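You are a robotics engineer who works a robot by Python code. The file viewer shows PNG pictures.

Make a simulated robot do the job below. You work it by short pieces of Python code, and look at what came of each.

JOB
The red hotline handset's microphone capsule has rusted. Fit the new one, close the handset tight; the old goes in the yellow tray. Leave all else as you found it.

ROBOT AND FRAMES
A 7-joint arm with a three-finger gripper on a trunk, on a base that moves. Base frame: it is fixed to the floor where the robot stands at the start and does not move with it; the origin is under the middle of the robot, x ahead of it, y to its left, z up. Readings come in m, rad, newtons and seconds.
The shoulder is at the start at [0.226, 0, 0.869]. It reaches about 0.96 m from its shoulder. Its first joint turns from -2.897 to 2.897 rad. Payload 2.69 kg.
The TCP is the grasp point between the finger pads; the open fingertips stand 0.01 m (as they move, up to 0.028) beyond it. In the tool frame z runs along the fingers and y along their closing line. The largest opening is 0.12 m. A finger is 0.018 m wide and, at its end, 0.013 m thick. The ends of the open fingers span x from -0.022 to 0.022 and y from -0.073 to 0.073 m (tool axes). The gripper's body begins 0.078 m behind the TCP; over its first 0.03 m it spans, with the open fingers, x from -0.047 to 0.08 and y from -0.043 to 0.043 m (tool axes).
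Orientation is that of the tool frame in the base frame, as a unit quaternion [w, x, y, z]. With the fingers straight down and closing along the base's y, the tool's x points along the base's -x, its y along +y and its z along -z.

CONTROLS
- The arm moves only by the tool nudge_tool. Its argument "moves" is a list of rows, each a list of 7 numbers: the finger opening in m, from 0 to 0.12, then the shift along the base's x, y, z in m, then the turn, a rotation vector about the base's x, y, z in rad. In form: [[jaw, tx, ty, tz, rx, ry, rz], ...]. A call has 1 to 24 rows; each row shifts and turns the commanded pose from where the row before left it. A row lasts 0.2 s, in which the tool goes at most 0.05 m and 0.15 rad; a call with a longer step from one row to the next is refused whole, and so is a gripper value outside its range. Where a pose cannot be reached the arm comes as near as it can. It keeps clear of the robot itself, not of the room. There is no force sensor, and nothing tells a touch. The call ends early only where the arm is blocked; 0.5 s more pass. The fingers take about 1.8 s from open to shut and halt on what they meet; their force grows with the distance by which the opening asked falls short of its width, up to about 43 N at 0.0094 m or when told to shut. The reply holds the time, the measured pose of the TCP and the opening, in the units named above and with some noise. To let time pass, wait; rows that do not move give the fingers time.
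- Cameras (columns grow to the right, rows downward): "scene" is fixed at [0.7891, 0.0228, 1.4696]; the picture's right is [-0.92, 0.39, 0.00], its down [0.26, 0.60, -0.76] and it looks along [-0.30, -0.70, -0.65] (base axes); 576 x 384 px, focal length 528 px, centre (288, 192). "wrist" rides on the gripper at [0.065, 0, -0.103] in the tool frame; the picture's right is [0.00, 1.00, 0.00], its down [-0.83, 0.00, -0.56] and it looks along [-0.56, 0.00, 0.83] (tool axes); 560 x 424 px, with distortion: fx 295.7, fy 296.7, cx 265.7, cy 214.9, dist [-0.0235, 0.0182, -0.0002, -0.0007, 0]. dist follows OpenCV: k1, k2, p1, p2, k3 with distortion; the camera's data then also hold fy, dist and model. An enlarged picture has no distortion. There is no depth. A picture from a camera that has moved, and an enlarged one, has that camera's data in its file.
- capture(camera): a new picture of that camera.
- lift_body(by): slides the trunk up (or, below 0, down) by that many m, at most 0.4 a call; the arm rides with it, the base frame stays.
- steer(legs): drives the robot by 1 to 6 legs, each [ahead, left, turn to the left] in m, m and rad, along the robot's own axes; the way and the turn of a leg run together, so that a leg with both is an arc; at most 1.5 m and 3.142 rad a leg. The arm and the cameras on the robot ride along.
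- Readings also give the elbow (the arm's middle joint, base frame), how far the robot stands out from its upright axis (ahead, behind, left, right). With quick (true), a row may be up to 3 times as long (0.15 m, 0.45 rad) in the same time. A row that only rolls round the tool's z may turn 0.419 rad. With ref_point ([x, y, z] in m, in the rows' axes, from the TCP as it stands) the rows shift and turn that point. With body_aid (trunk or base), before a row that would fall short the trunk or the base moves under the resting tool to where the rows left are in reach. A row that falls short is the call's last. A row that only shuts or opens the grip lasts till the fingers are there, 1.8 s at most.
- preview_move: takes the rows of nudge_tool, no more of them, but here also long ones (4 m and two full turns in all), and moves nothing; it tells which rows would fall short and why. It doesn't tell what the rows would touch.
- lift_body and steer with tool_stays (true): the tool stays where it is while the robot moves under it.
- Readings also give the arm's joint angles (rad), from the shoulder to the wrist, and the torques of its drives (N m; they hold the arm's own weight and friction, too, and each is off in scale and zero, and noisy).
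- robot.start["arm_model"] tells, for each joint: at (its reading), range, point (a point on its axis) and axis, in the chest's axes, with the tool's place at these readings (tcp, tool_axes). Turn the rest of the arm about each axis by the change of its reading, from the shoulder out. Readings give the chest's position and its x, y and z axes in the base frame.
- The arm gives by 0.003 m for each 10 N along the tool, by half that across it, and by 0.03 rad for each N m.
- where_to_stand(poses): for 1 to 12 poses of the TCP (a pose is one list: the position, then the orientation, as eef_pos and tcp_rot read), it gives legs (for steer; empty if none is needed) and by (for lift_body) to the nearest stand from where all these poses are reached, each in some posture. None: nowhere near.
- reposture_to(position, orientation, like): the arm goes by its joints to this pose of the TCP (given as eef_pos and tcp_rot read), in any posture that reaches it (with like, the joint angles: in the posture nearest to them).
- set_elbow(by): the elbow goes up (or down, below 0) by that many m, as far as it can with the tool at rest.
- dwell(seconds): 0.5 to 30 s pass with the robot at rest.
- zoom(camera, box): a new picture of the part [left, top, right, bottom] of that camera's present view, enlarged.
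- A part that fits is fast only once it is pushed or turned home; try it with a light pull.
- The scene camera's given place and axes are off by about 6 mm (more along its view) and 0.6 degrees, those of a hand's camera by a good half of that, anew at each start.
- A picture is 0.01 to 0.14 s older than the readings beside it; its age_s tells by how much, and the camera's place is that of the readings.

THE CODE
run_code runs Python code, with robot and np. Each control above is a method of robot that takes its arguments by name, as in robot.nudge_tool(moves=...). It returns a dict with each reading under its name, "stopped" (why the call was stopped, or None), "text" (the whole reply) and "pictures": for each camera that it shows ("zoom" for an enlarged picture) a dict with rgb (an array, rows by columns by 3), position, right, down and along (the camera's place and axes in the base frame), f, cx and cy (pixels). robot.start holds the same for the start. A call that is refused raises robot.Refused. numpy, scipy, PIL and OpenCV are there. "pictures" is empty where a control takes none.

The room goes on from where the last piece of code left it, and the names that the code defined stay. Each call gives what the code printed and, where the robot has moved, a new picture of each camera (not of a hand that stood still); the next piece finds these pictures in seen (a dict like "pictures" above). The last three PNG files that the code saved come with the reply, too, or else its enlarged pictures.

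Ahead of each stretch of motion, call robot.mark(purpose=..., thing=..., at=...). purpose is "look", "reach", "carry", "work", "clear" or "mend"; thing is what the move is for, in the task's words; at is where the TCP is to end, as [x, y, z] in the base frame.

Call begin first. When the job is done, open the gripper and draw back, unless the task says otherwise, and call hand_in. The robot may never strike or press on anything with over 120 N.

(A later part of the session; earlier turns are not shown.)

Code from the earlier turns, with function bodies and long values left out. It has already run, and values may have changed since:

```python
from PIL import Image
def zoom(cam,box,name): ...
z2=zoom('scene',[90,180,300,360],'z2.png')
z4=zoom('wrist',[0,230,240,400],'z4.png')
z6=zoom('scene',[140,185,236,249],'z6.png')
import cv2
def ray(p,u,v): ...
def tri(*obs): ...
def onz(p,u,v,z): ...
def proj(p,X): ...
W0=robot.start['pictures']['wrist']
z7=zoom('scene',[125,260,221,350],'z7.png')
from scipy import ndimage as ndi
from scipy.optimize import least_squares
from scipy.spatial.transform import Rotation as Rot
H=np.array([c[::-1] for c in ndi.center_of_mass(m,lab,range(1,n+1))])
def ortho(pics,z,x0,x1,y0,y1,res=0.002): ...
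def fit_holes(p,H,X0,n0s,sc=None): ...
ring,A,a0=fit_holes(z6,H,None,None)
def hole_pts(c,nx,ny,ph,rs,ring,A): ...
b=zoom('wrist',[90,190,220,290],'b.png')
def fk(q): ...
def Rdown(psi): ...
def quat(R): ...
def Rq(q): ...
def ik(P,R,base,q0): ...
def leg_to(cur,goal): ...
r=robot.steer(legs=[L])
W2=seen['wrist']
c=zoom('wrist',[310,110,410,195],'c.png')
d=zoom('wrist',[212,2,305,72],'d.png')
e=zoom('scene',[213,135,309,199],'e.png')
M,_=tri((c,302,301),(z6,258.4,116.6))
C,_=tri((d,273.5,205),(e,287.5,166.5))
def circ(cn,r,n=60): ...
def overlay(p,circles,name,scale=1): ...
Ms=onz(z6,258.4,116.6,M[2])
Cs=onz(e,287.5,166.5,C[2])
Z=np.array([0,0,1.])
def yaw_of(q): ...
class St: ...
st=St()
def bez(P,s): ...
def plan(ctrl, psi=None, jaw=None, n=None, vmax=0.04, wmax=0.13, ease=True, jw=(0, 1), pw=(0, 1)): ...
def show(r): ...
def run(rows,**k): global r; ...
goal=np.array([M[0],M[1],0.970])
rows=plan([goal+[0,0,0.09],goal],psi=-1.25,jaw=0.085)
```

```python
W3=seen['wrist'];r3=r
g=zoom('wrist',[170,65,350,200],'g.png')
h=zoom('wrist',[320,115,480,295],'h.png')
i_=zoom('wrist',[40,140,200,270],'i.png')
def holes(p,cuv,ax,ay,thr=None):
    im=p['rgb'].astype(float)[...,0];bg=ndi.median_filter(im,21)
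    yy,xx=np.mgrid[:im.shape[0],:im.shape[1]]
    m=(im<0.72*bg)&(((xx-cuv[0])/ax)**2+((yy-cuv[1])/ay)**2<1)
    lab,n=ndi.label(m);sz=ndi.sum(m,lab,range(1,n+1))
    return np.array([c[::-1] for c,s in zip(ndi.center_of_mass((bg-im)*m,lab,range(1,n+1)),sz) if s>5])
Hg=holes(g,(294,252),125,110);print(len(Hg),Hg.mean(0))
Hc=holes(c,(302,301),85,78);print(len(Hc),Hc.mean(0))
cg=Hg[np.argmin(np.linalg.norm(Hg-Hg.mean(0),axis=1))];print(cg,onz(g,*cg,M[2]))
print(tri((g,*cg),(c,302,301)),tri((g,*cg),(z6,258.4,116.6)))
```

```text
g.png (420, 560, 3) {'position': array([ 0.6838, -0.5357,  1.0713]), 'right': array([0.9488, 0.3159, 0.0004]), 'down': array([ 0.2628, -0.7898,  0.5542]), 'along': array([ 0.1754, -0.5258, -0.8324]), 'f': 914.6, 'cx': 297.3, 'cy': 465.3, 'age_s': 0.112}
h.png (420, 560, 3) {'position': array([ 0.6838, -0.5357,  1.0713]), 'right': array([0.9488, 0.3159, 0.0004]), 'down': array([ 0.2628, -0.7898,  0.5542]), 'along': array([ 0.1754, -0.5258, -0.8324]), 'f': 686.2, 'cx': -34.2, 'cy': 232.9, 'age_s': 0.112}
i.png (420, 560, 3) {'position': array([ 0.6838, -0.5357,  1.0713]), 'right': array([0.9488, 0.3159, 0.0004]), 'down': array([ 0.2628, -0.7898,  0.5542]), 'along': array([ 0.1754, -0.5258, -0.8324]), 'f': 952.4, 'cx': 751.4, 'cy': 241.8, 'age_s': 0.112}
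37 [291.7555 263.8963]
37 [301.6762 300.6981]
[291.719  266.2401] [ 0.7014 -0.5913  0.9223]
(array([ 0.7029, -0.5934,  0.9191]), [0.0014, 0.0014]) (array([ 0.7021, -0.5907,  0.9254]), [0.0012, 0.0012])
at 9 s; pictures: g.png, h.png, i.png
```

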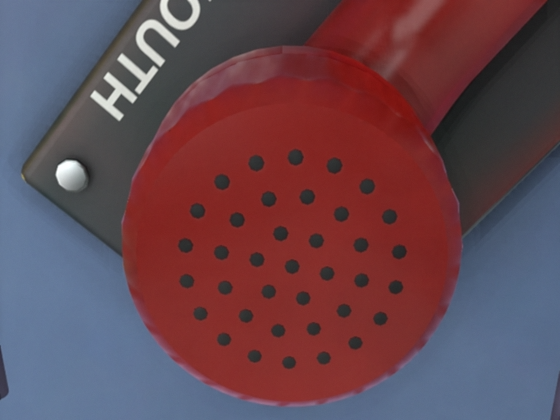

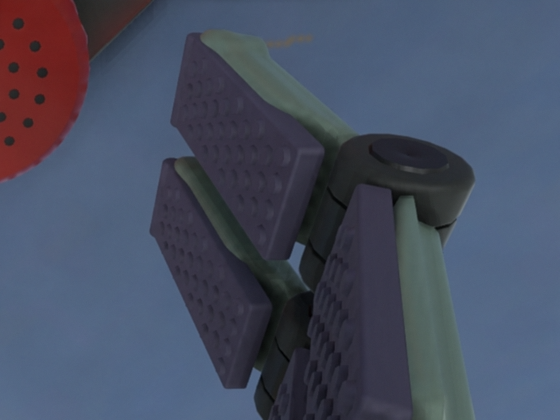

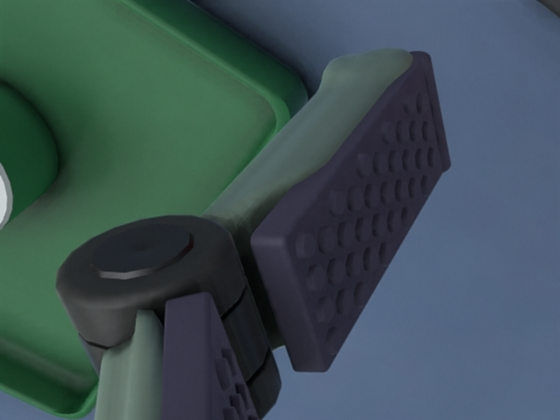

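```python
def tool_of(r): return np.array(r['eef_pos']),Rq(r['tcp_rot'])
def on_tool_y(p,rr,u,v,y):
    t,R=tool_of(rr);o,dd=ray(p,u,v);o=R.T@(o-t);dd=R.T@dd;return o+dd*(y-o[1])/dd[1]
t,R=tool_of(r3);print('cam in tool',R.T@(W3['position']-t),R.T@W3['right'],R.T@W3['along'])
for uv in [(189,35),(171,123),(162,160),(150,233),(299,150),(268,257)]:print('R',on_tool_y(h,r3,*uv,.0424))
for uv in [(429,54),(451,166),(284,240),(326,370)]:print('L',on_tool_y(i_,r3,*uv,-.0424))
for uv in [(414,139),(403,175),(396,197),(388,228)]:print('R open',on_tool_y(W0,robot.start,*uv,.06))
for uv in [(116,168),(126,203)]:print('L open',on_tool_y(W0,robot.start,*uv,-.06))
# bundle adjustment
def corr(p,x):
    Rc=np.c_[p['right'],p['down'],p['along']];q=dict(p);q['position']=np.array(p['position'])+Rc@x[:3]
    Rn=Rc@Rot.from_rotvec(x[3:6]).as_matrix();q['right'],q['down'],q['along']=Rn.T;return q
def ordered(p,H,z):
    P=np.array([onz(p,*u,z) for u in H]);return P
P6=ordered(z6,H,M[2]);P6-=P6.mean(0)
def match(p,Hh):
    P=ordered(p,Hh,M[2]);P-=P.mean(0);return Hh[[np.argmin(np.linalg.norm(P-q,axis=1)) for q in P6]]
Hg_,Hc_=match(g,Hg),match(c,Hc)
outer=np.where(ring==3)[0][::3].tolist()+np.where(ring==0)[0].tolist()
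OBS=[] # (point id, cam kind, view id, picture, uv)
for k in outer:OBS+=[(f'h{k}','s','S',z6,H[k]),(f'h{k}','w','W2',c,Hc_[k]),(f'h{k}','w','W3',g,Hg_[k])]
OBS+=[('bolt','s','S',z6,(437,206)),('bolt','w','W2',c,(170,64)),('bolt','w','W3',g,(72,175))]
OBS+=[('caps','s','S',e,(287.5,166.5)),('caps','w','W2',d,(273.5,205))]
OBS+=[('ear','s','S',z7,(252,100)),('ear','w','W1',b,(320.5,309))]
OBS+=[('b1','s','S',z7,(376,330)),('b1','w','W1',b,(472,166)),('b1','w','W0',z4,(421,171)),('b2','s','S',z7,(155,330)),('b2','w','W1',b,(427,281)),('b2','w','W0',z4,(393,240))]
def BA(OBS,extra=None):
    ids=sorted({o[0] for o in OBS});views=sorted({o[2] for o in OBS if o[1]=='w'})
    X0=np.array([tri(*[(o[3],*o[4]) for o in OBS if o[0]==k])[0] for k in ids])
    def f(x):
        xs,xw=x[:6],x[6:12];V=x[12:12+6*len(views)].reshape(-1,6);X=x[12+6*len(views):].reshape(-1,3);res=[]
        for k,kind,v,p,uv in OBS:
            q=corr(p,xs) if kind=='s' else corr(p,xw+V[views.index(v)])
            res+=list((proj(q,X[ids.index(k)])-uv)/(p['f']*0.0005))
        res+=list(xs/[.004,.004,.006,.007,.007,.007])+list(xw/[.002,.002,.003,.004,.004,.004])
        for v,vv in zip(views,V):res+=list(vv/([.0015]*3+[.003]*3 if v in('W0','W1') else [.0005]*3+[.0015]*3))
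        if extra:res+=list(extra(xs,xw))
        return np.array(res)
    s=least_squares(f,np.r_[np.zeros(12+6*len(views)),X0.ravel()],x_scale=.001)
    X=s.x[12+6*len(views):].reshape(-1,3);sd=np.sqrt(np.diag(np.linalg.inv(s.jac.T@s.jac)))
    print('cost',s.cost,'xs',s.x[:6],'xw',s.x[6:12],'sd',sd[6:12])
    return s.x[:6],s.x[6:12],dict(zip(ids,X)),dict(zip(ids,sd[12+6*len(views):].reshape(-1,3)))
xs,xw,X,SD=BA(OBS)
for k in X:print(k,X[k],SD[k])
```

```text
cam in tool [ 0.0643 -0.0002 -0.1019] [0.0032 1.     0.0012] [-0.5553  0.0007  0.8318]
R [0.0232 0.0424 0.028 ]
R [0.0045 0.0424 0.0291]
R [-0.0049  0.0424  0.0305]
R [-0.0233  0.0424  0.0296]
R [ 0.0246  0.0424 -0.0232]
R [ 0.0081  0.0424 -0.0235]
L [ 0.0154 -0.0424  0.0155]
L [-0.0014 -0.0424  0.0155]
L [ 0.0165 -0.0424 -0.0302]
L [ 0.0009 -0.0424 -0.0302]
R open [0.0239 0.06   0.0111]
R open [0.0078 0.06   0.0117]
R open [-0.0034  0.06    0.0123]
R open [-0.0201  0.06    0.0114]
L open [ 0.0124 -0.06    0.0074]
L open [-0.004 -0.06   0.007]
cost 5.032511555148153 xs [-0.0005  0.0008 -0.0021 -0.001   0.0003  0.0005] xw [0.0015 0.0012 0.0018 0.0005 0.005  0.0001] sd [0.0012 0.0016 0.0023 0.003  0.0027 0.0032]
b1 [ 0.7476 -0.4019  0.855 ] [0.0014 0.0017 0.0037]
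b2 [ 0.8121 -0.4294  0.8551] [0.0015 0.002  0.0039]
bolt [ 0.6568 -0.612   0.8559] [0.0011 0.0012 0.0027]
caps [ 0.5339 -0.7069  0.8705] [0.0012 0.0012 0.0031]
ear [ 0.7657 -0.4501  0.9231] [0.0013 0.0018 0.0034]
h0 [ 0.6969 -0.6085  0.9231] [0.001  0.0011 0.0026]
h18 [ 0.704  -0.5919  0.9232] [0.001  0.0012 0.0026]
h20 [ 0.7216 -0.5961  0.9232] [0.001  0.0012 0.0026]
h28 [ 0.722  -0.5898  0.9231] [0.001  0.0012 0.0026]
h3 [ 0.7091 -0.609   0.9228] [0.001  0.0011 0.0026]
h34 [ 0.7051 -0.5739  0.9231] [0.0011 0.0012 0.0026]
h9 [ 0.7147 -0.6063  0.9229] [0.001  0.0011 0.0026]
at 9 s; pictures: none, as the robot has not moved
```

```python
FING=[(h,r3,.0424,[((189,35),.0215,1),((171,123),.0045,1),((162,160),-.0045,1),((150,233),-.0215,1)]),
      (i_,r3,.0424,[((429,54),.0085,-1),((451,166),-.0085,-1)]),
      (W0,robot.start,.06,[((414,139),.0215,1),((403,175),.0045,1),((396,197),-.0045,1),((388,228),-.0215,1),((116,168),.0085,-1),((126,203),-.0085,-1)])]
def fing(xs,xw,verbose=False):
    res=[];zs={}
    for p,rr,w,L in FING:
        for uv,x,s in L:
            P=on_tool_y(corr(p,xw),rr,*uv,s*w);res.append((P[0]-x)/.001);zs.setdefault(w,[]).append(P[2])
            if verbose:print(w,s,x,P)
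    for w,z in zs.items():res+=list((np.array(z)-np.mean(z))/.0012)
    res.append((np.mean(zs[.06])-.010)/.0015)
    return res
xs,xw,X,SD=BA(OBS,fing);fing(xs,xw,True)
for k in ['h18','caps','bolt','ear']:print(k,X[k],SD[k])
```

```text
cost 18.5593734458209 xs [-0.0006  0.0007 -0.0012 -0.0003 -0.0006  0.0006] xw [0.0015 0.0023 0.003  0.0015 0.0036 0.0001] sd [0.0004 0.0008 0.0011 0.0025 0.0022 0.0026]
0.0424 1 0.0215 [0.0218 0.0424 0.0232]
0.0424 1 0.0045 [0.0039 0.0424 0.0242]
0.0424 1 -0.0045 [-0.005   0.0424  0.0255]
0.0424 1 -0.0215 [-0.0224  0.0424  0.0246]
0.0424 -1 0.0085 [ 0.0097 -0.0424  0.0223]
0.0424 -1 -0.0085 [-0.0079 -0.0424  0.0225]
0.06 1 0.0215 [0.0219 0.06   0.0086]
0.06 1 0.0045 [0.0064 0.06   0.0091]
0.06 1 -0.0045 [-0.0045  0.06    0.0096]
0.06 1 -0.0215 [-0.0206  0.06    0.0088]
0.06 -1 0.0085 [ 0.0073 -0.06    0.0123]
0.06 -1 -0.0085 [-0.0097 -0.06    0.012 ]
h18 [ 0.7043 -0.5931  0.9233] [0.0006 0.0006 0.0016]
caps [ 0.5345 -0.7076  0.8712] [0.0007 0.0008 0.0022]
bolt [ 0.6572 -0.6131  0.8562] [0.0006 0.0006 0.0017]
ear [ 0.7659 -0.4506  0.9237] [0.0009 0.0017 0.0025]
at 9 s; pictures: none, as the robot has not moved
```

```python
def meas(n=6):
    P=[];Q=[];T_=[]
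    for _ in range(n):
        x=robot.capture(camera='wrist');P.append(x['eef_pos']);Q.append(Rq(x['tcp_rot']));T_.append(x['joint torques'])
    return np.mean(P,0),Rot.from_matrix(np.array(Q)).mean().as_matrix(),np.std(P,0),np.mean(T_,0),x
try:
    pm,Rm,sd,tau,x=meas();print(pm,sd,tau)
except Exception as ex:
    print(ex);pm=np.array(r['eef_pos'])
st.p=pm.copy()
CAP=X['h18'].copy()
goal=np.array([CAP[0],CAP[1],0.9305])
robot.mark(purpose="reach",thing="mouthpiece cap of the red handset",at=goal.tolist())
run(plan([goal+[0,0,.025],goal],jaw=0.072,vmax=0.016))
```

```text
'eef_pos'
t 9.6 stopped None pos [0.7047, -0.5916, 0.931] err mm [0.4 1.5 0.5] rot err [ 0.0012  0.0016 -0.0026] grip 0.0719
  q [-0.66, 1.744, 1.276, 2.061, 1.274, 1.744, 2.777] tau [-0.31, 13.86, -9.13, -2.14, 0.06, -0.06, -0.07]
at 10 s; pictures: scene, wrist
```

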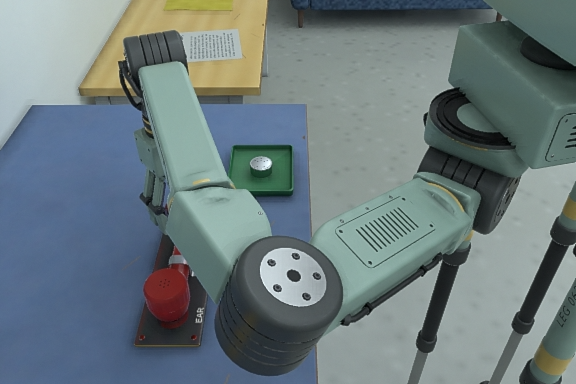

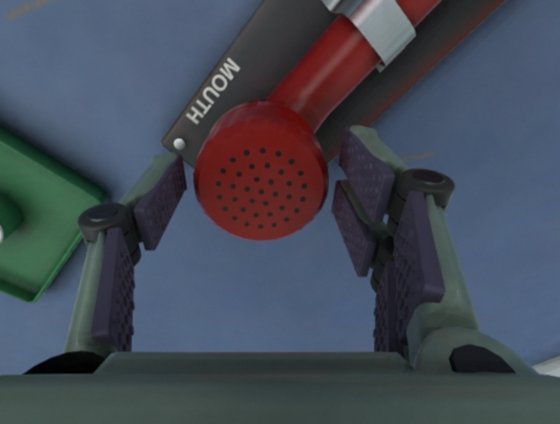

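```python
W4=seen['wrist'];r4=r
for _ in range(4):
    x=robot.capture(camera='wrist');p=x['pictures']['wrist'];print(p['position'],p['right'],p['along'])
print(x.keys())
for p,rr in [(W0,robot.start),(W3,r3),(W4,r4)]:
    t,R=tool_of(rr);print('cam in tool',R.T@(p['position']-t),R.T@p['right'],R.T@p['along'])
j=zoom('wrist',[165,95,355,245],'j.png')
Hj=holes(j,(272,260),140,120);print(len(Hj))
```

```text
[ 0.6845 -0.5323  1.0322] [ 0.9487  0.3162 -0.0017] [ 0.1743 -0.5275 -0.8315]
[ 0.6845 -0.5323  1.0322] [ 0.9487  0.3162 -0.0017] [ 0.1743 -0.5275 -0.8315]
[ 0.6845 -0.5323  1.0322] [ 0.9487  0.3162 -0.0017] [ 0.1743 -0.5275 -0.8315]
[ 0.6845 -0.5323  1.0322] [ 0.9487  0.3162 -0.0017] [ 0.1743 -0.5275 -0.8315]
dict_keys(['stopped', 'text', 'taken', 'pictures'])
cam in tool [ 0.0636  0.0008 -0.1029] [0.0048 1.     0.0008] [-0.5559  0.0021  0.8312]
cam in tool [ 0.0643 -0.0002 -0.1019] [0.0032 1.     0.0012] [-0.5553  0.0007  0.8318]
cam in tool [ 0.0628 -0.0008 -0.1011] [0.0035 1.     0.0005] [-0.5569  0.0015  0.8306]
j.png (420, 560, 3) {'position': array([ 0.6845, -0.5323,  1.0322]), 'right': array([ 0.9487,  0.3162, -0.0017]), 'down': array([ 0.2639, -0.7885,  0.5556]), 'along': array([ 0.1743, -0.5275, -0.8315]), 'f': 827.0, 'cx': 295.7, 'cy': 335.7, 'age_s': 0.096}
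37
at 10 s; pictures: j.png
```

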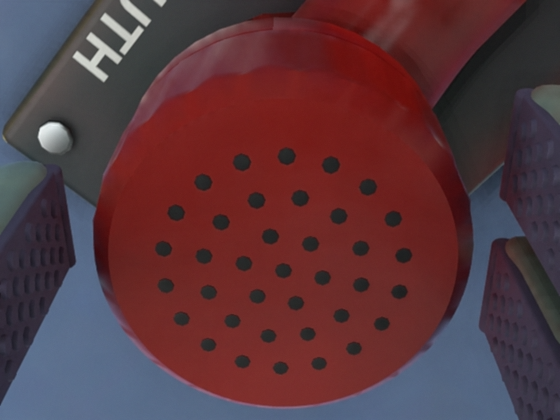

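```python
Hj_=match(j,Hj)
for k in outer:OBS+=[(f'h{k}','w','W4',j,Hj_[k])]
OBS+=[('bolt','w','W4',j,(55,137))]
xs,xw,X,SD=BA(OBS,fing)
for k in ['h18','caps','bolt','ear']:print(k,X[k],SD[k])
Rct=np.c_[[0,1,0],[-np.cos(.59),0,-np.sin(.59)],[-np.sin(.59),0,np.cos(.59)]]
def tool_from_cam(p):
    R=np.c_[p['right'],p['down'],p['along']]@Rct.T;return p['position']-R@np.array([.0645,0,-.1025]),R
print(tool_from_cam(W3)[0],r3['eef_pos'],tool_from_cam(W4)[0],r4['eef_pos'])
RH=np.mean([np.linalg.norm(X[f'h{k}']-X['h18']) for k in outer[:-1]]);print('RH',RH)
def cap_pose(p,Hh,X0,RH_=None):
    # PnP of the 37 hole pattern with the corrected wrist camera; returns centre, normal, phase (mod 60 deg)
    q=corr(p,xw);P=np.array([onz(q,*u,X0[2]) for u in Hh]);cn=P[np.argmin(np.linalg.norm(P-P.mean(0),axis=1))]
    D=P-cn;rad=np.linalg.norm(D,axis=1);rg=np.round(rad/(np.sort(rad)[-6]/3)).astype(int);an=np.arctan2(D[:,1],D[:,0])
    ph=np.angle(np.exp(6j*an[rg==1]).mean())/6;AA=np.zeros(len(P))
    for k in (1,2,3):AA[rg==k]=np.round((an[rg==k]-ph)/(np.pi/3/k))*np.pi/3/k
    def f(x):
        PP,n=hole_pts(x[:3],x[3],x[4],x[5],[RH/3,2*RH/3,RH],rg,AA);return (np.array([proj(q,w) for w in PP])-Hh).ravel()
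    s=least_squares(f,[*cn,0,0,ph],x_scale=.01);return s.x[:3],s.x[3:5],s.x[5],np.sqrt(2*s.cost/len(Hh))
for p,Hh in [(c,Hc),(g,Hg),(j,Hj)]:print(cap_pose(p,Hh,CAP))
cp=cap_pose(j,Hj,CAP)[0]
for t,R in (tool_from_cam(W4),tool_of(r4)):print('cap in tool',R.T@(cp-t))
```

```text
cost 25.911990230244744 xs [-0.0005  0.0007 -0.0018 -0.0008 -0.0006  0.001 ] xw [0.0015 0.0023 0.003  0.0021 0.0033 0.0001] sd [0.0003 0.0008 0.0011 0.0024 0.002  0.0026]
h18 [ 0.7045 -0.5932  0.9227] [0.0004 0.0005 0.0015]
caps [ 0.5345 -0.7078  0.8704] [0.0006 0.0007 0.002 ]
bolt [ 0.6573 -0.6131  0.8554] [0.0005 0.0005 0.0016]
ear [ 0.7661 -0.4507  0.9231] [0.0008 0.0017 0.0025]
[ 0.7041 -0.5966  0.9686] [0.7042, -0.5966, 0.9693] [ 0.7047 -0.5935  0.9296] [0.7047, -0.5916, 0.931]
RH 0.017964167765422433
(array([ 0.7044, -0.5934,  0.9237]), array([0.0041, 0.0008]), np.float64(0.11647431528732344), np.float64(0.0802037957312198))
(array([ 0.704 , -0.5926,  0.9241]), array([ 0.0076, -0.0197]), np.float64(0.11551042630905578), np.float64(0.5455977771387537))
(array([ 0.7046, -0.593 ,  0.9227]), array([ 0.0043, -0.0011]), np.float64(0.1156369157881215), np.float64(0.051943236598277154))
cap in tool [0.0005 0.     0.0069]
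cap in tool [-0.0013 -0.0006  0.0083]
at 10 s; pictures: none, as the robot has not moved
```

```python
CAP=np.array([0.7045,-0.5931,0.9227])
def spin(dpsi,dz=0.,wmax=0.36,jaw=None,first=None):
    jaw=st.jaw if jaw is None else jaw
    n=int(np.ceil(abs(dpsi)/wmax));w=np.ones(n)
    w=np.r_[0.4,w,0.5] if first is None else np.r_[first,w,0.5]
    w/=w.sum();rows=[[jaw,0,0,float(dz*x),0,0,float(dpsi*x)] for x in w]
    st.psi+=dpsi;st.R=Rdown(st.psi);st.p=st.p+[0,0,dz];st.jaw=jaw;return rows
def look(box=[165,95,355,245],name='j.png',cuv=(272,260),ax=140,ay=120,z=None):
    p=robot.zoom(camera='wrist',box=box)['pictures']['zoom'];Image.fromarray(p['rgb']).save(name)
    Hh=holes(p,cuv,ax,ay);t,R=tool_from_cam(p)
    print('tcp(cam)',t,'err mm',((t-st.p)*1000).round(1),'yaw',np.arctan2(-R[1,0],-R[0,0]).round(4),'holes',len(Hh))
    if len(Hh)==37:
        cp,nn,ph,e_=cap_pose(p,Hh,(t+R@[0,0,.007]) if z is None else [0,0,z]);print('cap',cp,'tilt',nn,'phase',round(ph,4),'rms',round(e_,2),'in tool',R.T@(cp-t))
    return p
robot.mark(purpose="work",thing="mouthpiece cap: unscrew it",at=[CAP[0],CAP[1],0.931])
st.jaw=0.0
run([[0,0,0,0,0,0,0]]+spin(1.2,0.0004,wmax=0.2))
p=look()
```

```text
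t 12.4 stopped None pos [0.7051, -0.5932, 0.9315] err mm [ 0.8 -0.1  0.6] rot err [-0.002  0.     0.006] grip 0.0568
  q [-0.702, 1.892, 1.36, 2.065, 1.19, 1.593, 1.62] tau [1.14, 13.08, -8.99, -2.01, -0.93, -0.25, -0.03]
tcp(cam) [ 0.7044 -0.5927  0.9311] err mm [0.  0.4 0.2] yaw -0.038 holes 37
cap [ 0.7042 -0.5925  0.9243] tilt [0.0043 0.003 ] phase 0.2773 rms 0.1 in tool [0.0002 0.0002 0.0068]
at 12 s; pictures: scene, wrist, j.png
```

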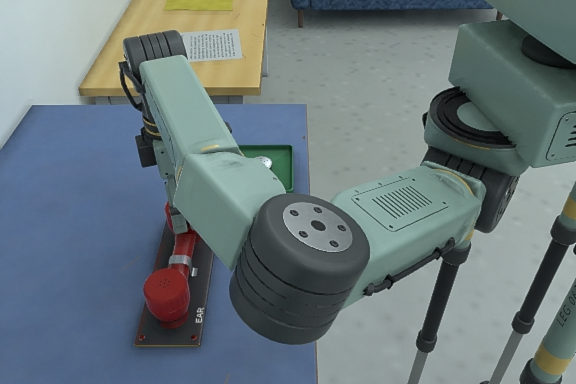

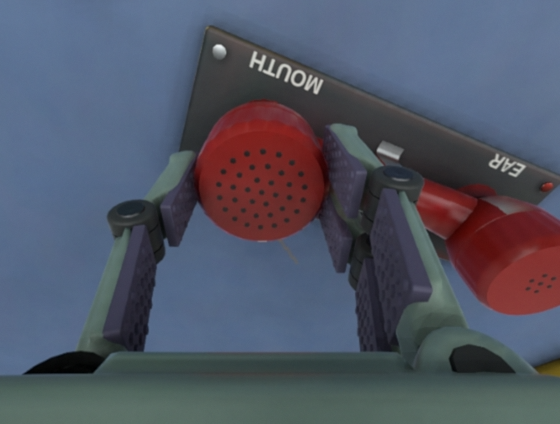

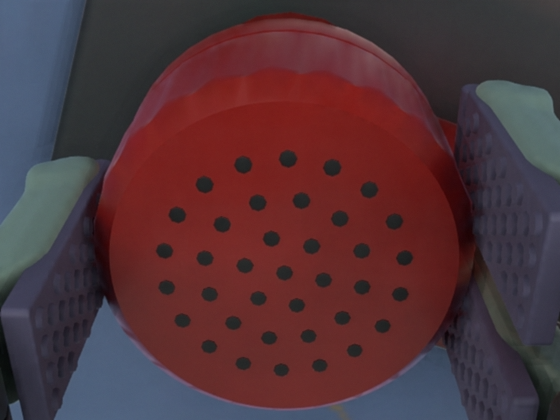

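```python
robot.mark(purpose="work",thing="mouthpiece cap: unscrew it",at=[CAP[0],CAP[1],0.934])
run(spin(2.2,0.0035,wmax=0.3))
p=look()
```

```text
t 14.8 stopped None pos [0.7047, -0.5918, 0.9319] err mm [ 0.4  1.3 -2.5] rot err [ 0.0035 -0.0019 -0.001 ] grip 0.0568
  q [-0.702, 1.895, 1.361, 2.066, 1.19, 1.595, -0.574] tau [1.3, 14.21, -11.67, -3.16, -1.02, -0.38, -0.07]
tcp(cam) [ 0.7041 -0.5921  0.9317] err mm [-0.2  1.  -2.7] yaw 2.1517 holes 37
cap [ 0.7041 -0.5923  0.925 ] tilt [-0.0024  0.0005] phase 0.3725 rms 0.12 in tool [0.0002 0.0001 0.0067]
at 15 s; pictures: scene, wrist, j.png
```

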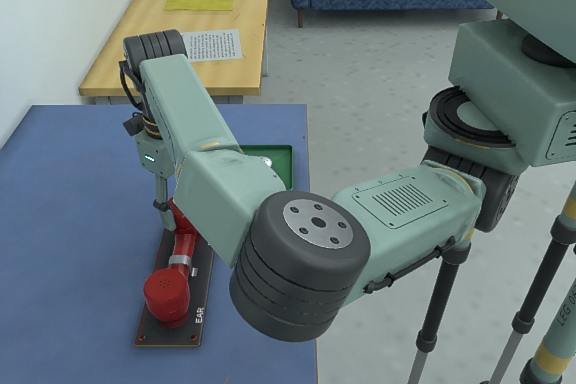

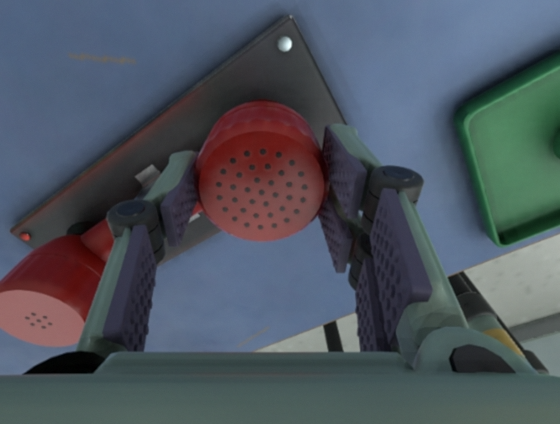

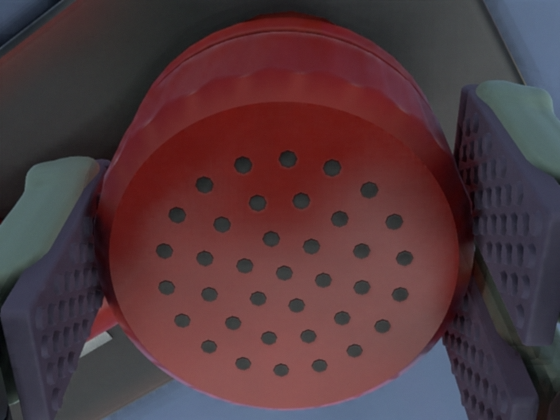

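```python
robot.mark(purpose="work",thing="mouthpiece cap: unscrew it",at=[CAP[0],CAP[1],0.935])
run(spin(2.3,0.0008,wmax=0.3))
p=look()
```

```text
t 17.2 stopped None pos [0.7033, -0.5935, 0.9324] err mm [-1.  -0.4 -2.8] rot err [-0.0012  0.0016  0.0042] grip 0.0568
  q [-0.71, 1.932, 1.379, 2.063, 1.162, 1.56, -2.864] tau [1.44, 14.3, -11.68, -4.35, -0.41, -0.82, -0.03]
tcp(cam) [ 0.7041 -0.5918  0.9316] err mm [-0.2  1.3 -3.6] yaw -1.825 holes 37
cap [ 0.7043 -0.5916  0.9248] tilt [ 0.0011 -0.0044] phase -0.4625 rms 0.12 in tool [0.0002 0.0002 0.0068]
at 17 s; pictures: scene, wrist, j.png
```

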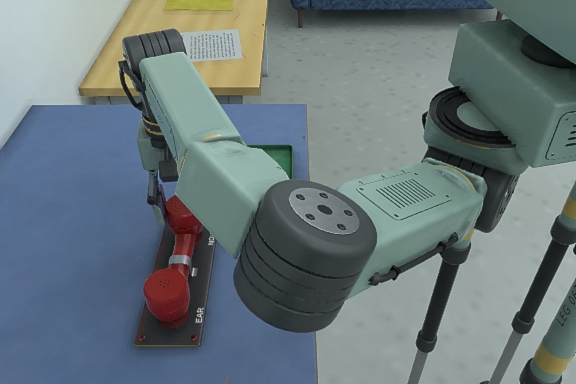

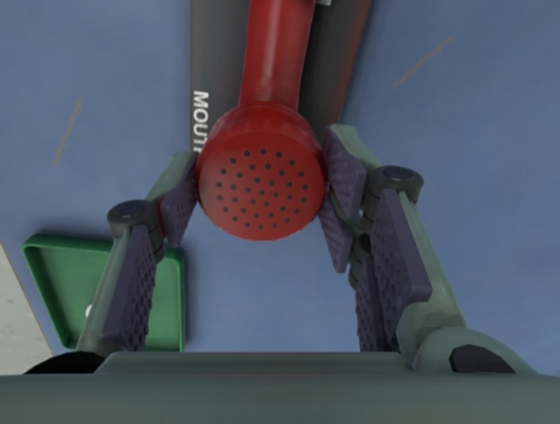

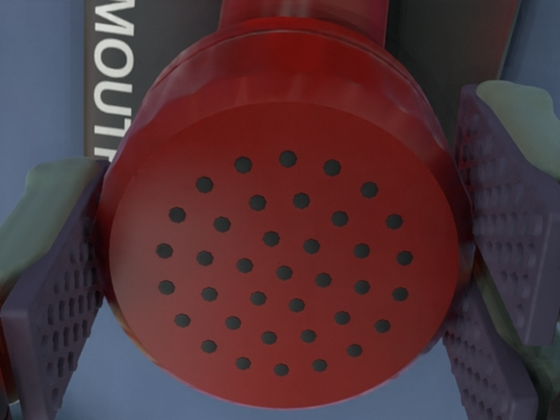

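```python
k1=zoom('scene',[140,185,236,249],'k1.png')
k2=zoom('wrist',[215,80,310,151],'k2.png')
```

```text
k1.png (384, 576, 3) {'position': array([0.7891, 0.0228, 1.4696]), 'right': array([-0.9205,  0.3909,  0.    ]), 'down': array([ 0.256 ,  0.6028, -0.7557]), 'along': array([-0.2954, -0.6956, -0.6549]), 'f': 3165.1, 'cx': 888.0, 'cy': 42.0, 'age_s': 0.108}
k2.png (420, 560, 3) {'position': array([ 0.7205, -0.5294,  1.0341]), 'right': array([ 0.9678, -0.2515, -0.002 ]), 'down': array([-0.2079, -0.8046,  0.5564]), 'along': array([-0.1416, -0.5381, -0.831 ]), 'f': 1736.0, 'cx': 298.3, 'cy': 793.4, 'age_s': 0.108}
at 17 s; pictures: k1.png, k2.png
```

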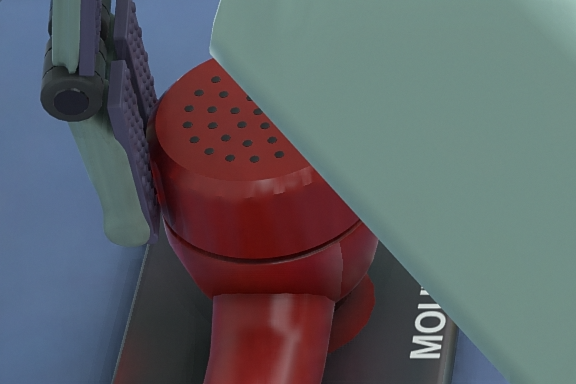

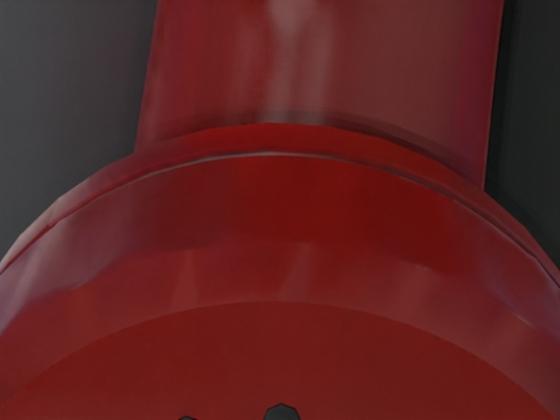

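```python
robot.mark(purpose="work",thing="mouthpiece cap: wind back and unscrew further",at=[CAP[0],CAP[1],0.935])
rows=[[0.0,0,0,-0.003,0,0,0],[0.072,0,0,0,0,0,0]];st.p=st.p+[0,0,-.003];st.jaw=0.072
rows+=spin(-5.75,0.0,wmax=0.39)
run(rows)
p=look()
```

```text
t 21.8 stopped None pos [0.7026, -0.5914, 0.9337] err mm [-1.7  1.7  1.5] rot err [ 0.0024  0.0032 -0.007 ] grip 0.0714
  q [-0.646, 1.702, 1.257, 2.065, 1.3, 1.782, 2.817] tau [-0.71, 13.44, -9.38, -2.13, 0.01, -0.06, -0.06]
tcp(cam) [ 0.7044 -0.5934  0.9328] err mm [ 0.1 -0.3  0.6] yaw -1.302 holes 37
cap [ 0.705  -0.5931  0.9259] tilt [0.0073 0.002 ] phase -0.462 rms 0.34 in tool [0.0002 0.0007 0.007 ]
at 22 s; pictures: scene, wrist, j.png
```

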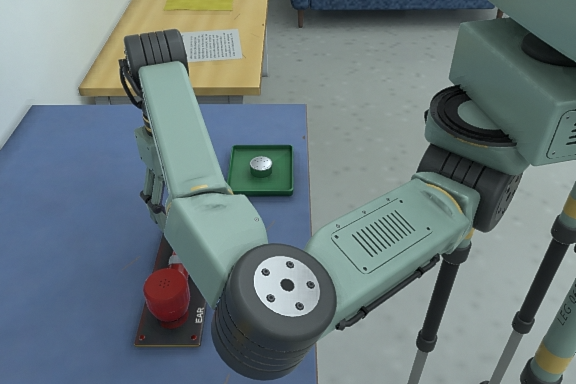

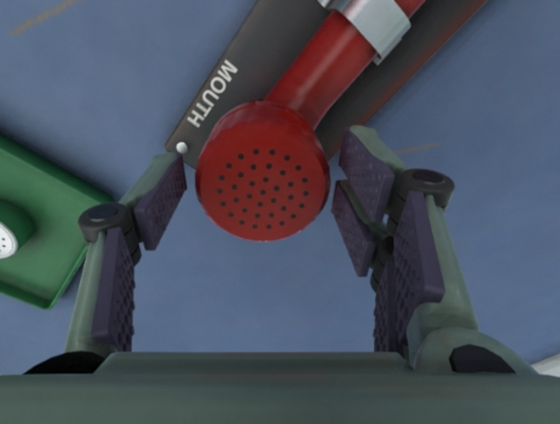

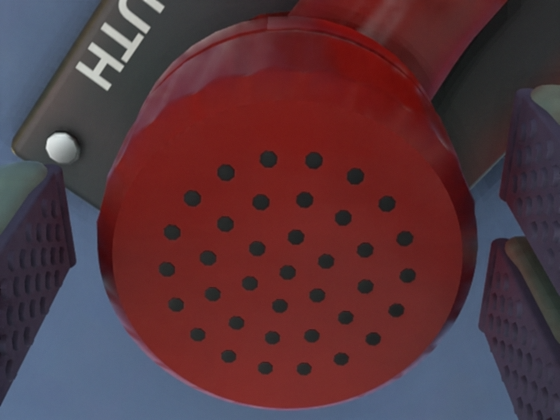

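```python
robot.mark(purpose="work",thing="mouthpiece cap: unscrew it",at=[CAP[0],CAP[1],0.936])
st.jaw=0.0
run([[0,0,0,0,0,0,0]]+spin(2.4,0.004,wmax=0.3))
p=look()
```

```text
t 25.0 stopped None pos [0.7036, -0.5909, 0.9332] err mm [-0.7  2.2 -3. ] rot err [ 0.001  -0.0017 -0.0034] grip 0.0572
  q [-0.703, 1.904, 1.36, 2.061, 1.18, 1.592, 0.482] tau [0.95, 14.59, -11.85, -4.33, -0.18, -0.76, -0.06]
tcp(cam) [ 0.7048 -0.5922  0.9334] err mm [ 0.5  0.9 -2.8] yaw 1.1023 holes 37
cap [ 0.7049 -0.5922  0.9266] tilt [-0.0031  0.0042] phase -0.1577 rms 0.08 in tool [-0.     -0.0001  0.0068]
at 25 s; pictures: scene, wrist, j.png
```

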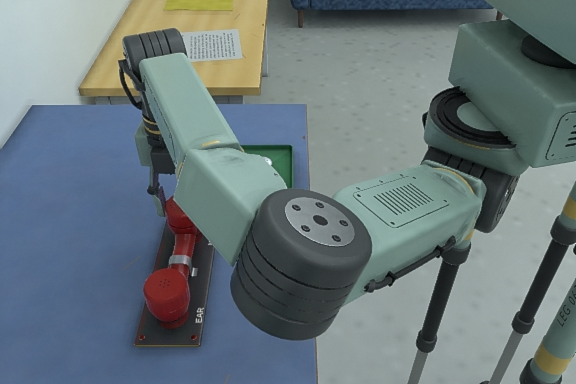

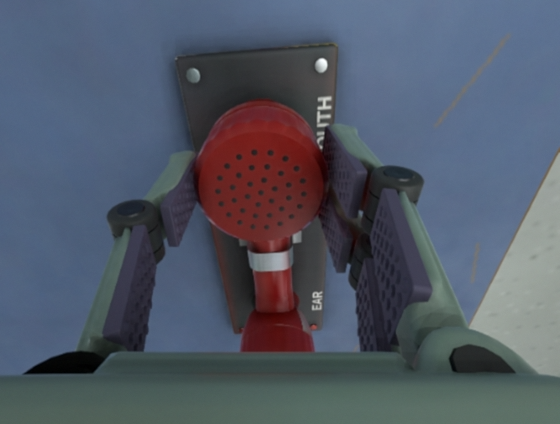

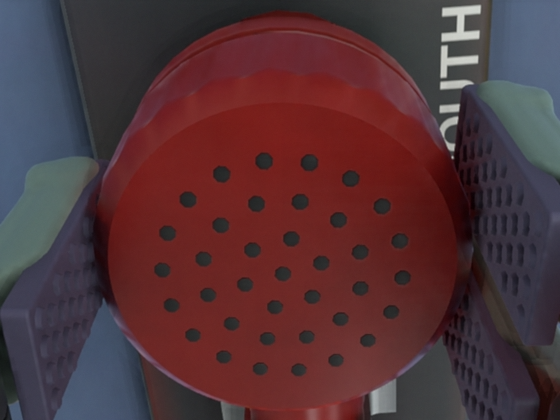

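```python
robot.mark(purpose="work",thing="mouthpiece cap: unscrew it",at=[CAP[0],CAP[1],0.937])
run(spin(1.8,0.0007,wmax=0.3))
p=look()
```

```text
t 26.9 stopped None pos [0.7039, -0.5924, 0.9354] err mm [-0.4  0.7 -1.5] rot err [0.0025 0.0037 0.0031] grip 0.0572
  q [-0.707, 1.925, 1.37, 2.058, 1.162, 1.578, -1.314] tau [1.22, 14.42, -11.66, -4.3, -0.3, -0.86, -0.04]
tcp(cam) [ 0.7044 -0.5928  0.9328] err mm [ 0.1  0.3 -4.1] yaw 2.9079 holes 37
cap [ 0.7045 -0.5927  0.9261] tilt [-0.0026 -0.0036] phase -0.446 rms 0.11 in tool [ 0.0001 -0.0001  0.0067]
at 27 s; pictures: scene, wrist, j.png
```

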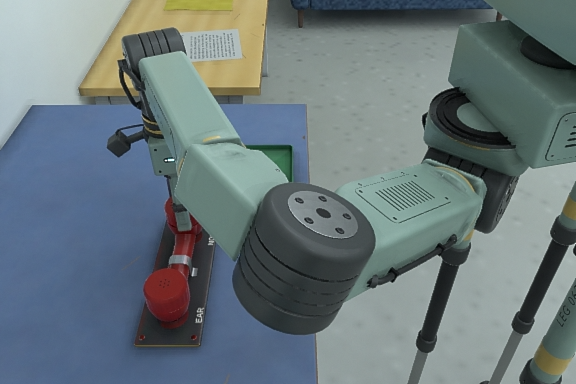

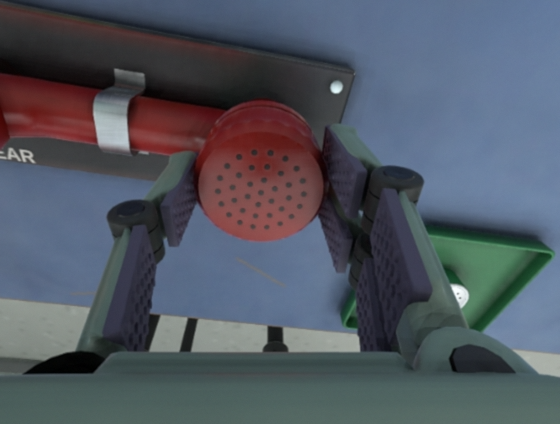

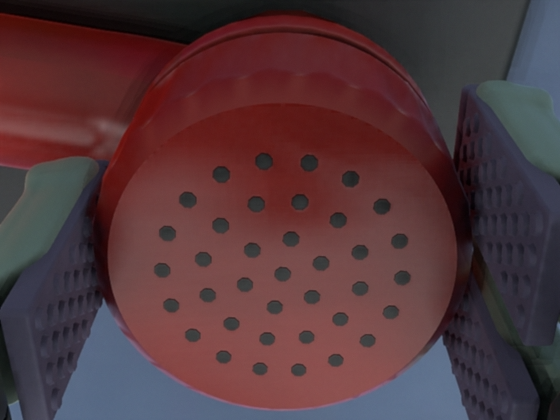

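```python
robot.mark(purpose="work",thing="mouthpiece cap: unscrew it",at=[CAP[0],CAP[1],0.9375])
run(spin(1.58,0.0005,wmax=0.3))
p=look()
k1=zoom('scene',[140,185,236,249],'k1.png')
```

```text
t 28.8 stopped None pos [0.7038, -0.5926, 0.9359] err mm [-0.5  0.5 -1.5] rot err [0.     0.     0.0042] grip 0.0572
  q [-0.717, 1.974, 1.398, 2.061, 1.136, 1.527, -2.876] tau [1.39, 14.06, -11.8, -4.65, -0.3, -1.06, -0.05]
tcp(cam) [ 0.7049 -0.5923  0.9339] err mm [ 0.5  0.8 -3.5] yaw -1.7934 holes 37
cap [ 0.7048 -0.5922  0.9271] tilt [ 0.003 -0.006] phase 0.0888 rms 0.1 in tool [ 0.0001 -0.0001  0.0068]
k1.png (384, 576, 3) {'position': array([0.7891, 0.0228, 1.4696]), 'right': array([-0.9205,  0.3909,  0.    ]), 'down': array([ 0.256 ,  0.6028, -0.7557]), 'along': array([-0.2954, -0.6956, -0.6549]), 'f': 3165.1, 'cx': 888.0, 'cy': 42.0, 'age_s': 0.093}
at 29 s; pictures: scene, wrist, j.png, k1.png
```

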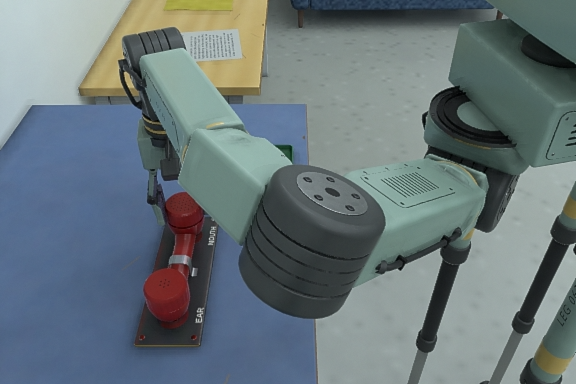

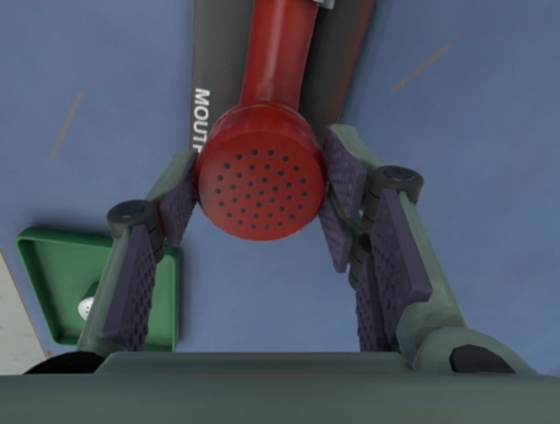

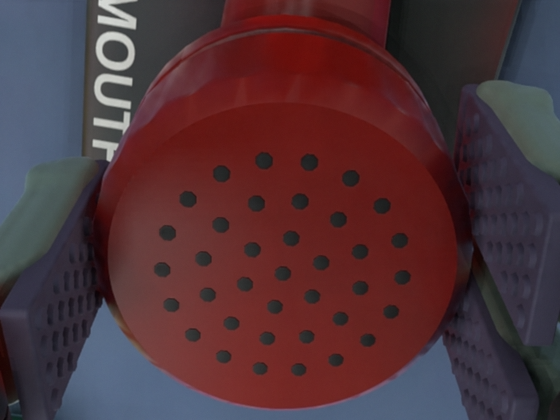

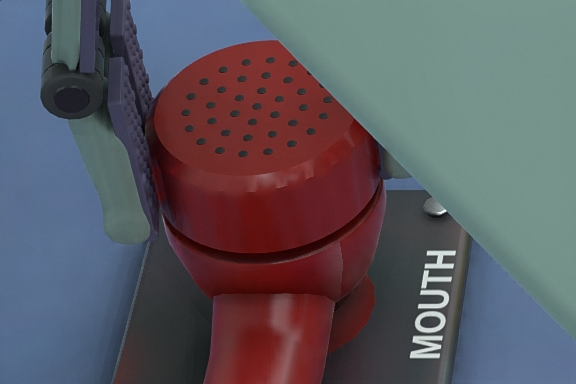

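```python
robot.mark(purpose="work",thing="mouthpiece cap: wind back and unscrew further",at=[CAP[0],CAP[1],0.938])
rows=[[0.0,0,0,-0.0035,0,0,0],[0.072,0,0,0,0,0,0]];st.p=st.p+[0,0,-.0035];st.jaw=0.072
rows+=spin(-5.78,0.0,wmax=0.39)
run(rows)
st.jaw=0.0
run([[0,0,0,0,0,0,0]]+spin(1.9,0.004,wmax=0.3))
p=look()
```

```text
t 33.3 stopped None pos [0.7041, -0.5925, 0.9343] err mm [-0.2  0.6  0.4] rot err [-0.0016  0.0012 -0.0042] grip 0.0721
  q [-0.653, 1.724, 1.26, 2.059, 1.285, 1.765, 2.822] tau [0.54, 13.85, -9.24, -2.13, 0.1, 0.1, -0.02]
t 36.3 stopped None pos [0.7049, -0.5903, 0.9351] err mm [ 0.6  2.8 -2.8] rot err [ 0.0006 -0.0019  0.0011] grip 0.057
  q [-0.709, 1.927, 1.368, 2.059, 1.168, 1.576, 0.986] tau [2.4, 13.93, -11.39, -3.1, -1.08, -0.63, -0.05]
tcp(cam) [ 0.706  -0.5914  0.9345] err mm [ 1.7  1.7 -3.4] yaw 0.6058 holes 37
cap [ 0.7053 -0.5921  0.9279] tilt [0.     0.0036] phase -0.1071 rms 0.06 in tool [ 0.001  -0.0002  0.0066]
at 36 s; pictures: scene, wrist, j.png
```

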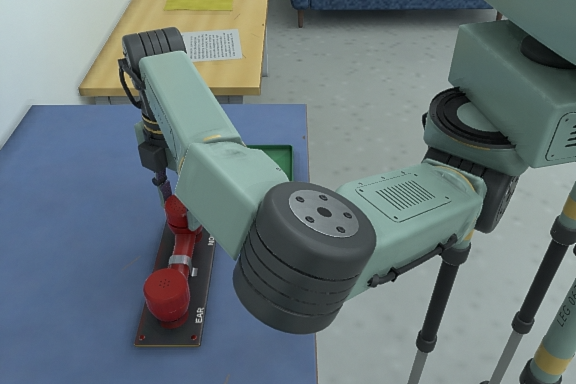

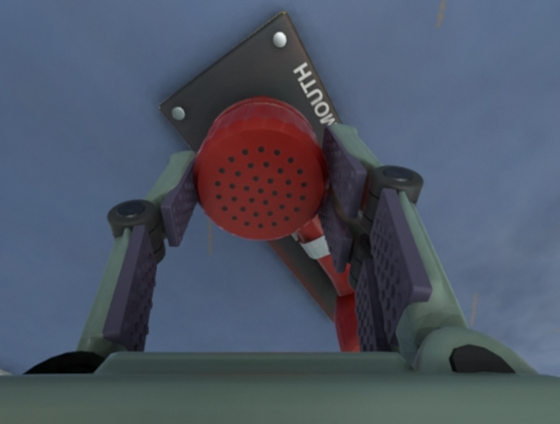

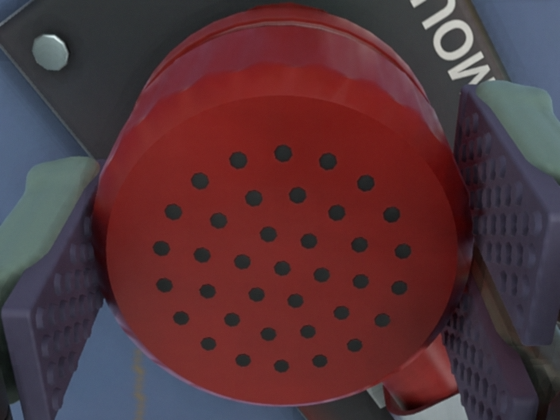

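```python
robot.mark(purpose="work",thing="mouthpiece cap: unscrew it",at=[CAP[0],CAP[1],0.939])
run(spin(2.5,0.0008,wmax=0.3))
p=look()
k1=zoom('scene',[140,185,236,249],'k1.png')
```

```text
t 38.9 stopped None pos [0.7029, -0.5927, 0.9381] err mm [-1.4  0.4 -0.6] rot err [ 0.004  -0.0001 -0.0044] grip 0.057
  q [-0.707, 1.925, 1.36, 2.056, 1.159, 1.585, -1.51] tau [0.85, 13.12, -8.84, -3.75, -0.04, 0.02, 0.02]
tcp(cam) [ 0.7033 -0.5927  0.9381] err mm [-1.   0.4 -0.6] yaw 3.1029 holes 37
cap [ 0.7044 -0.5926  0.9316] tilt [-0.0046 -0.0019] phase 0.296 rms 0.09 in tool [ 0.0011 -0.0002  0.0065]
k1.png (384, 576, 3) {'position': array([0.7891, 0.0228, 1.4696]), 'right': array([-0.9205,  0.3909,  0.    ]), 'down': array([ 0.256 ,  0.6028, -0.7557]), 'along': array([-0.2954, -0.6956, -0.6549]), 'f': 3165.1, 'cx': 888.0, 'cy': 42.0, 'age_s': 0.108}
at 39 s; pictures: scene, wrist, j.png, k1.png
```

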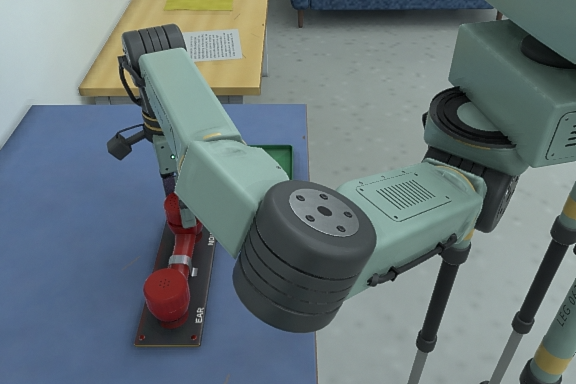

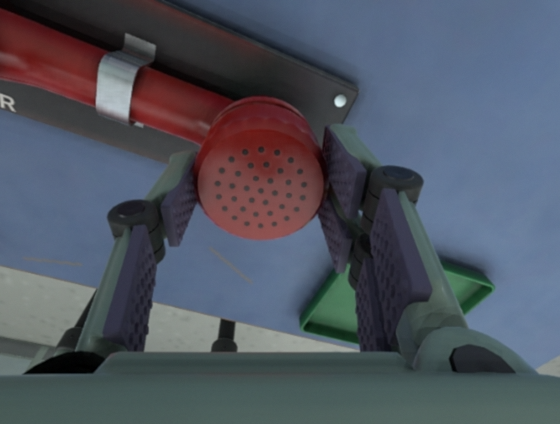

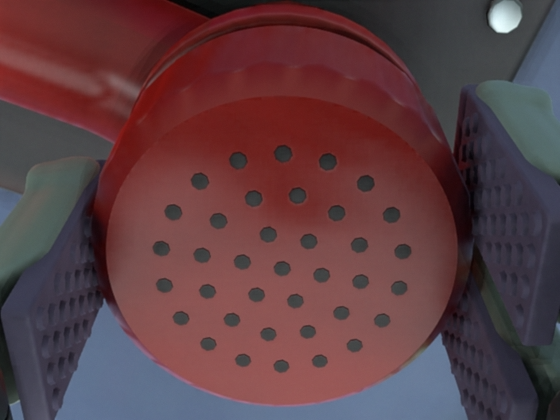

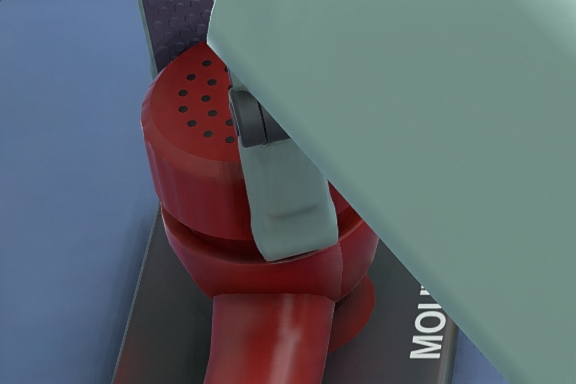

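```python
W5=seen['wrist']
def patch(p,cx_,cy_,z,half=0.05,res=0.0005):
    return ortho([p],z,cx_-half,cx_+half,cy_-half,cy_+half,res).astype(float)
P=onz(z2,440,108,.848);print(P)
Sx=corr(z2,xs);pics={'S':Sx,'W2':corr(W2,xw),'W5':corr(W5,xw)}
def hp(im):
    g_=im[...,0]-0.6*im[...,2];g_=ndi.gaussian_filter(g_,2)-ndi.gaussian_filter(g_,10);return (g_-g_.mean())/g_.std()
for A_,B_ in [('S','W2'),('S','W5'),('W2','W5')]:
    sc=[(np.mean(hp(patch(pics[A_],P[0],P[1],z,.035))*hp(patch(pics[B_],P[0],P[1],z,.035))),z) for z in np.arange(.838,.858,.0005)]
    print(A_,B_,max(sc))
Image.fromarray(np.hstack([patch(q,P[0],P[1],.848) for q in pics.values()]).astype(np.uint8)).save('o.png')
```

```text
[ 0.5802 -0.5615  0.848 ]
S W2 (np.float64(0.9746580382787713), np.float64(0.846499999999999))
S W5 (np.float64(0.47852058356736527), np.float64(0.8479999999999989))
W2 W5 (np.float64(0.5677927218802683), np.float64(0.8509999999999985))
at 39 s; pictures: o.png
```

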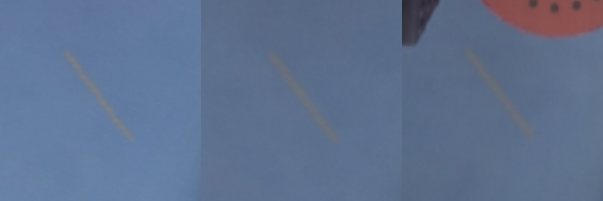

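```python
SPOT=np.array([0.612,-0.530,0.8775])
robot.mark(purpose="carry",thing="mouthpiece cap: set it aside on the desk",at=SPOT.tolist())
p0=st.p.copy()
rows=plan([[p0[0],p0[1],0.958]],n=2,ease=False)
rows+=plan([[p0[0],p0[1],0.988],[SPOT[0],SPOT[1],1.0],[SPOT[0],SPOT[1],0.892]],vmax=0.032)
rows+=plan([SPOT+[0,0,.004]],n=1)+plan([SPOT],n=2,ease=False)
print(robot.preview_move(moves=rows)['text'])
run(rows)
p=look()
k1=zoom('scene',[140,185,236,249],'k1.png')
```

```text
every row is in reach
t 41.5 stopped None pos [0.6107, -0.5295, 0.8795] err mm [-1.3  0.5  2. ] rot err [ 0.002   0.002  -0.0064] grip 0.057
  q [-0.911, 1.868, 1.349, 2.457, 1.211, 1.478, -1.679] tau [-0.14, 10.18, -6.39, -3.14, 0.07, -0.18, 0.01]
tcp(cam) [ 0.6109 -0.5302  0.878 ] err mm [-1.1 -0.2  0.5] yaw 3.0974 holes 37
cap [ 0.6119 -0.5301  0.8715] tilt [-0.0042 -0.0039] phase 0.2901 rms 0.11 in tool [ 0.0011 -0.0002  0.0065]
k1.png (384, 576, 3) {'position': array([0.7891, 0.0228, 1.4696]), 'right': array([-0.9205,  0.3909,  0.    ]), 'down': array([ 0.256 ,  0.6028, -0.7557]), 'along': array([-0.2954, -0.6956, -0.6549]), 'f': 3165.1, 'cx': 888.0, 'cy': 42.0, 'age_s': 0.096}
at 42 s; pictures: scene, wrist, j.png, k1.png
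```

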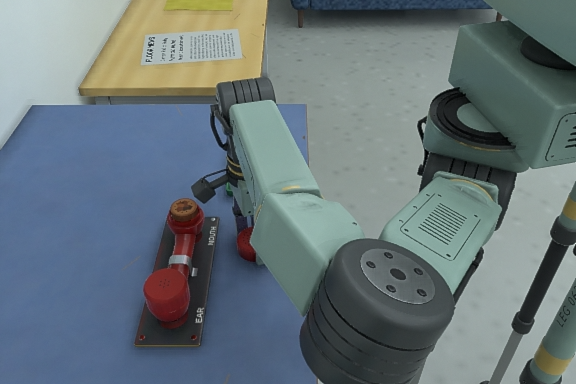

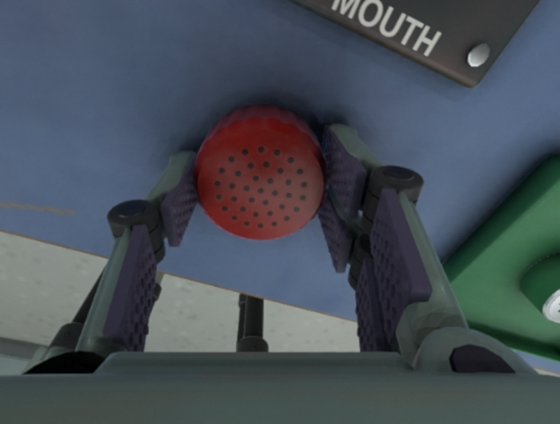

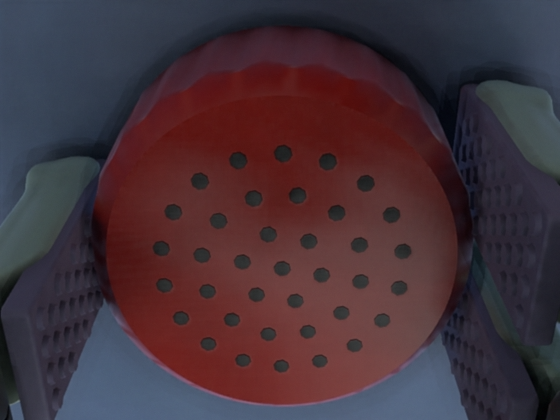

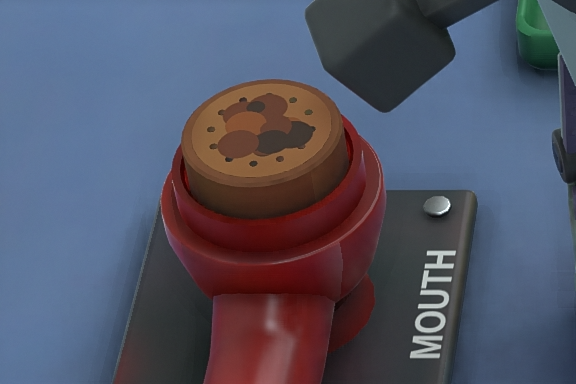

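```python
K1=corr(k1,xs);ax_=np.array([CAP[0],CAP[1],0])
overlay(K1,[(ax_+.9165*Z,.0205,(0,255,0)),(ax_+.9065*Z,.0245,(255,255,0)),(ax_+.8985*Z,.029,(0,255,255))],'o1.png',2)
OLD_PIC=k1
```

```text
at 42 s; pictures: o1.png
```

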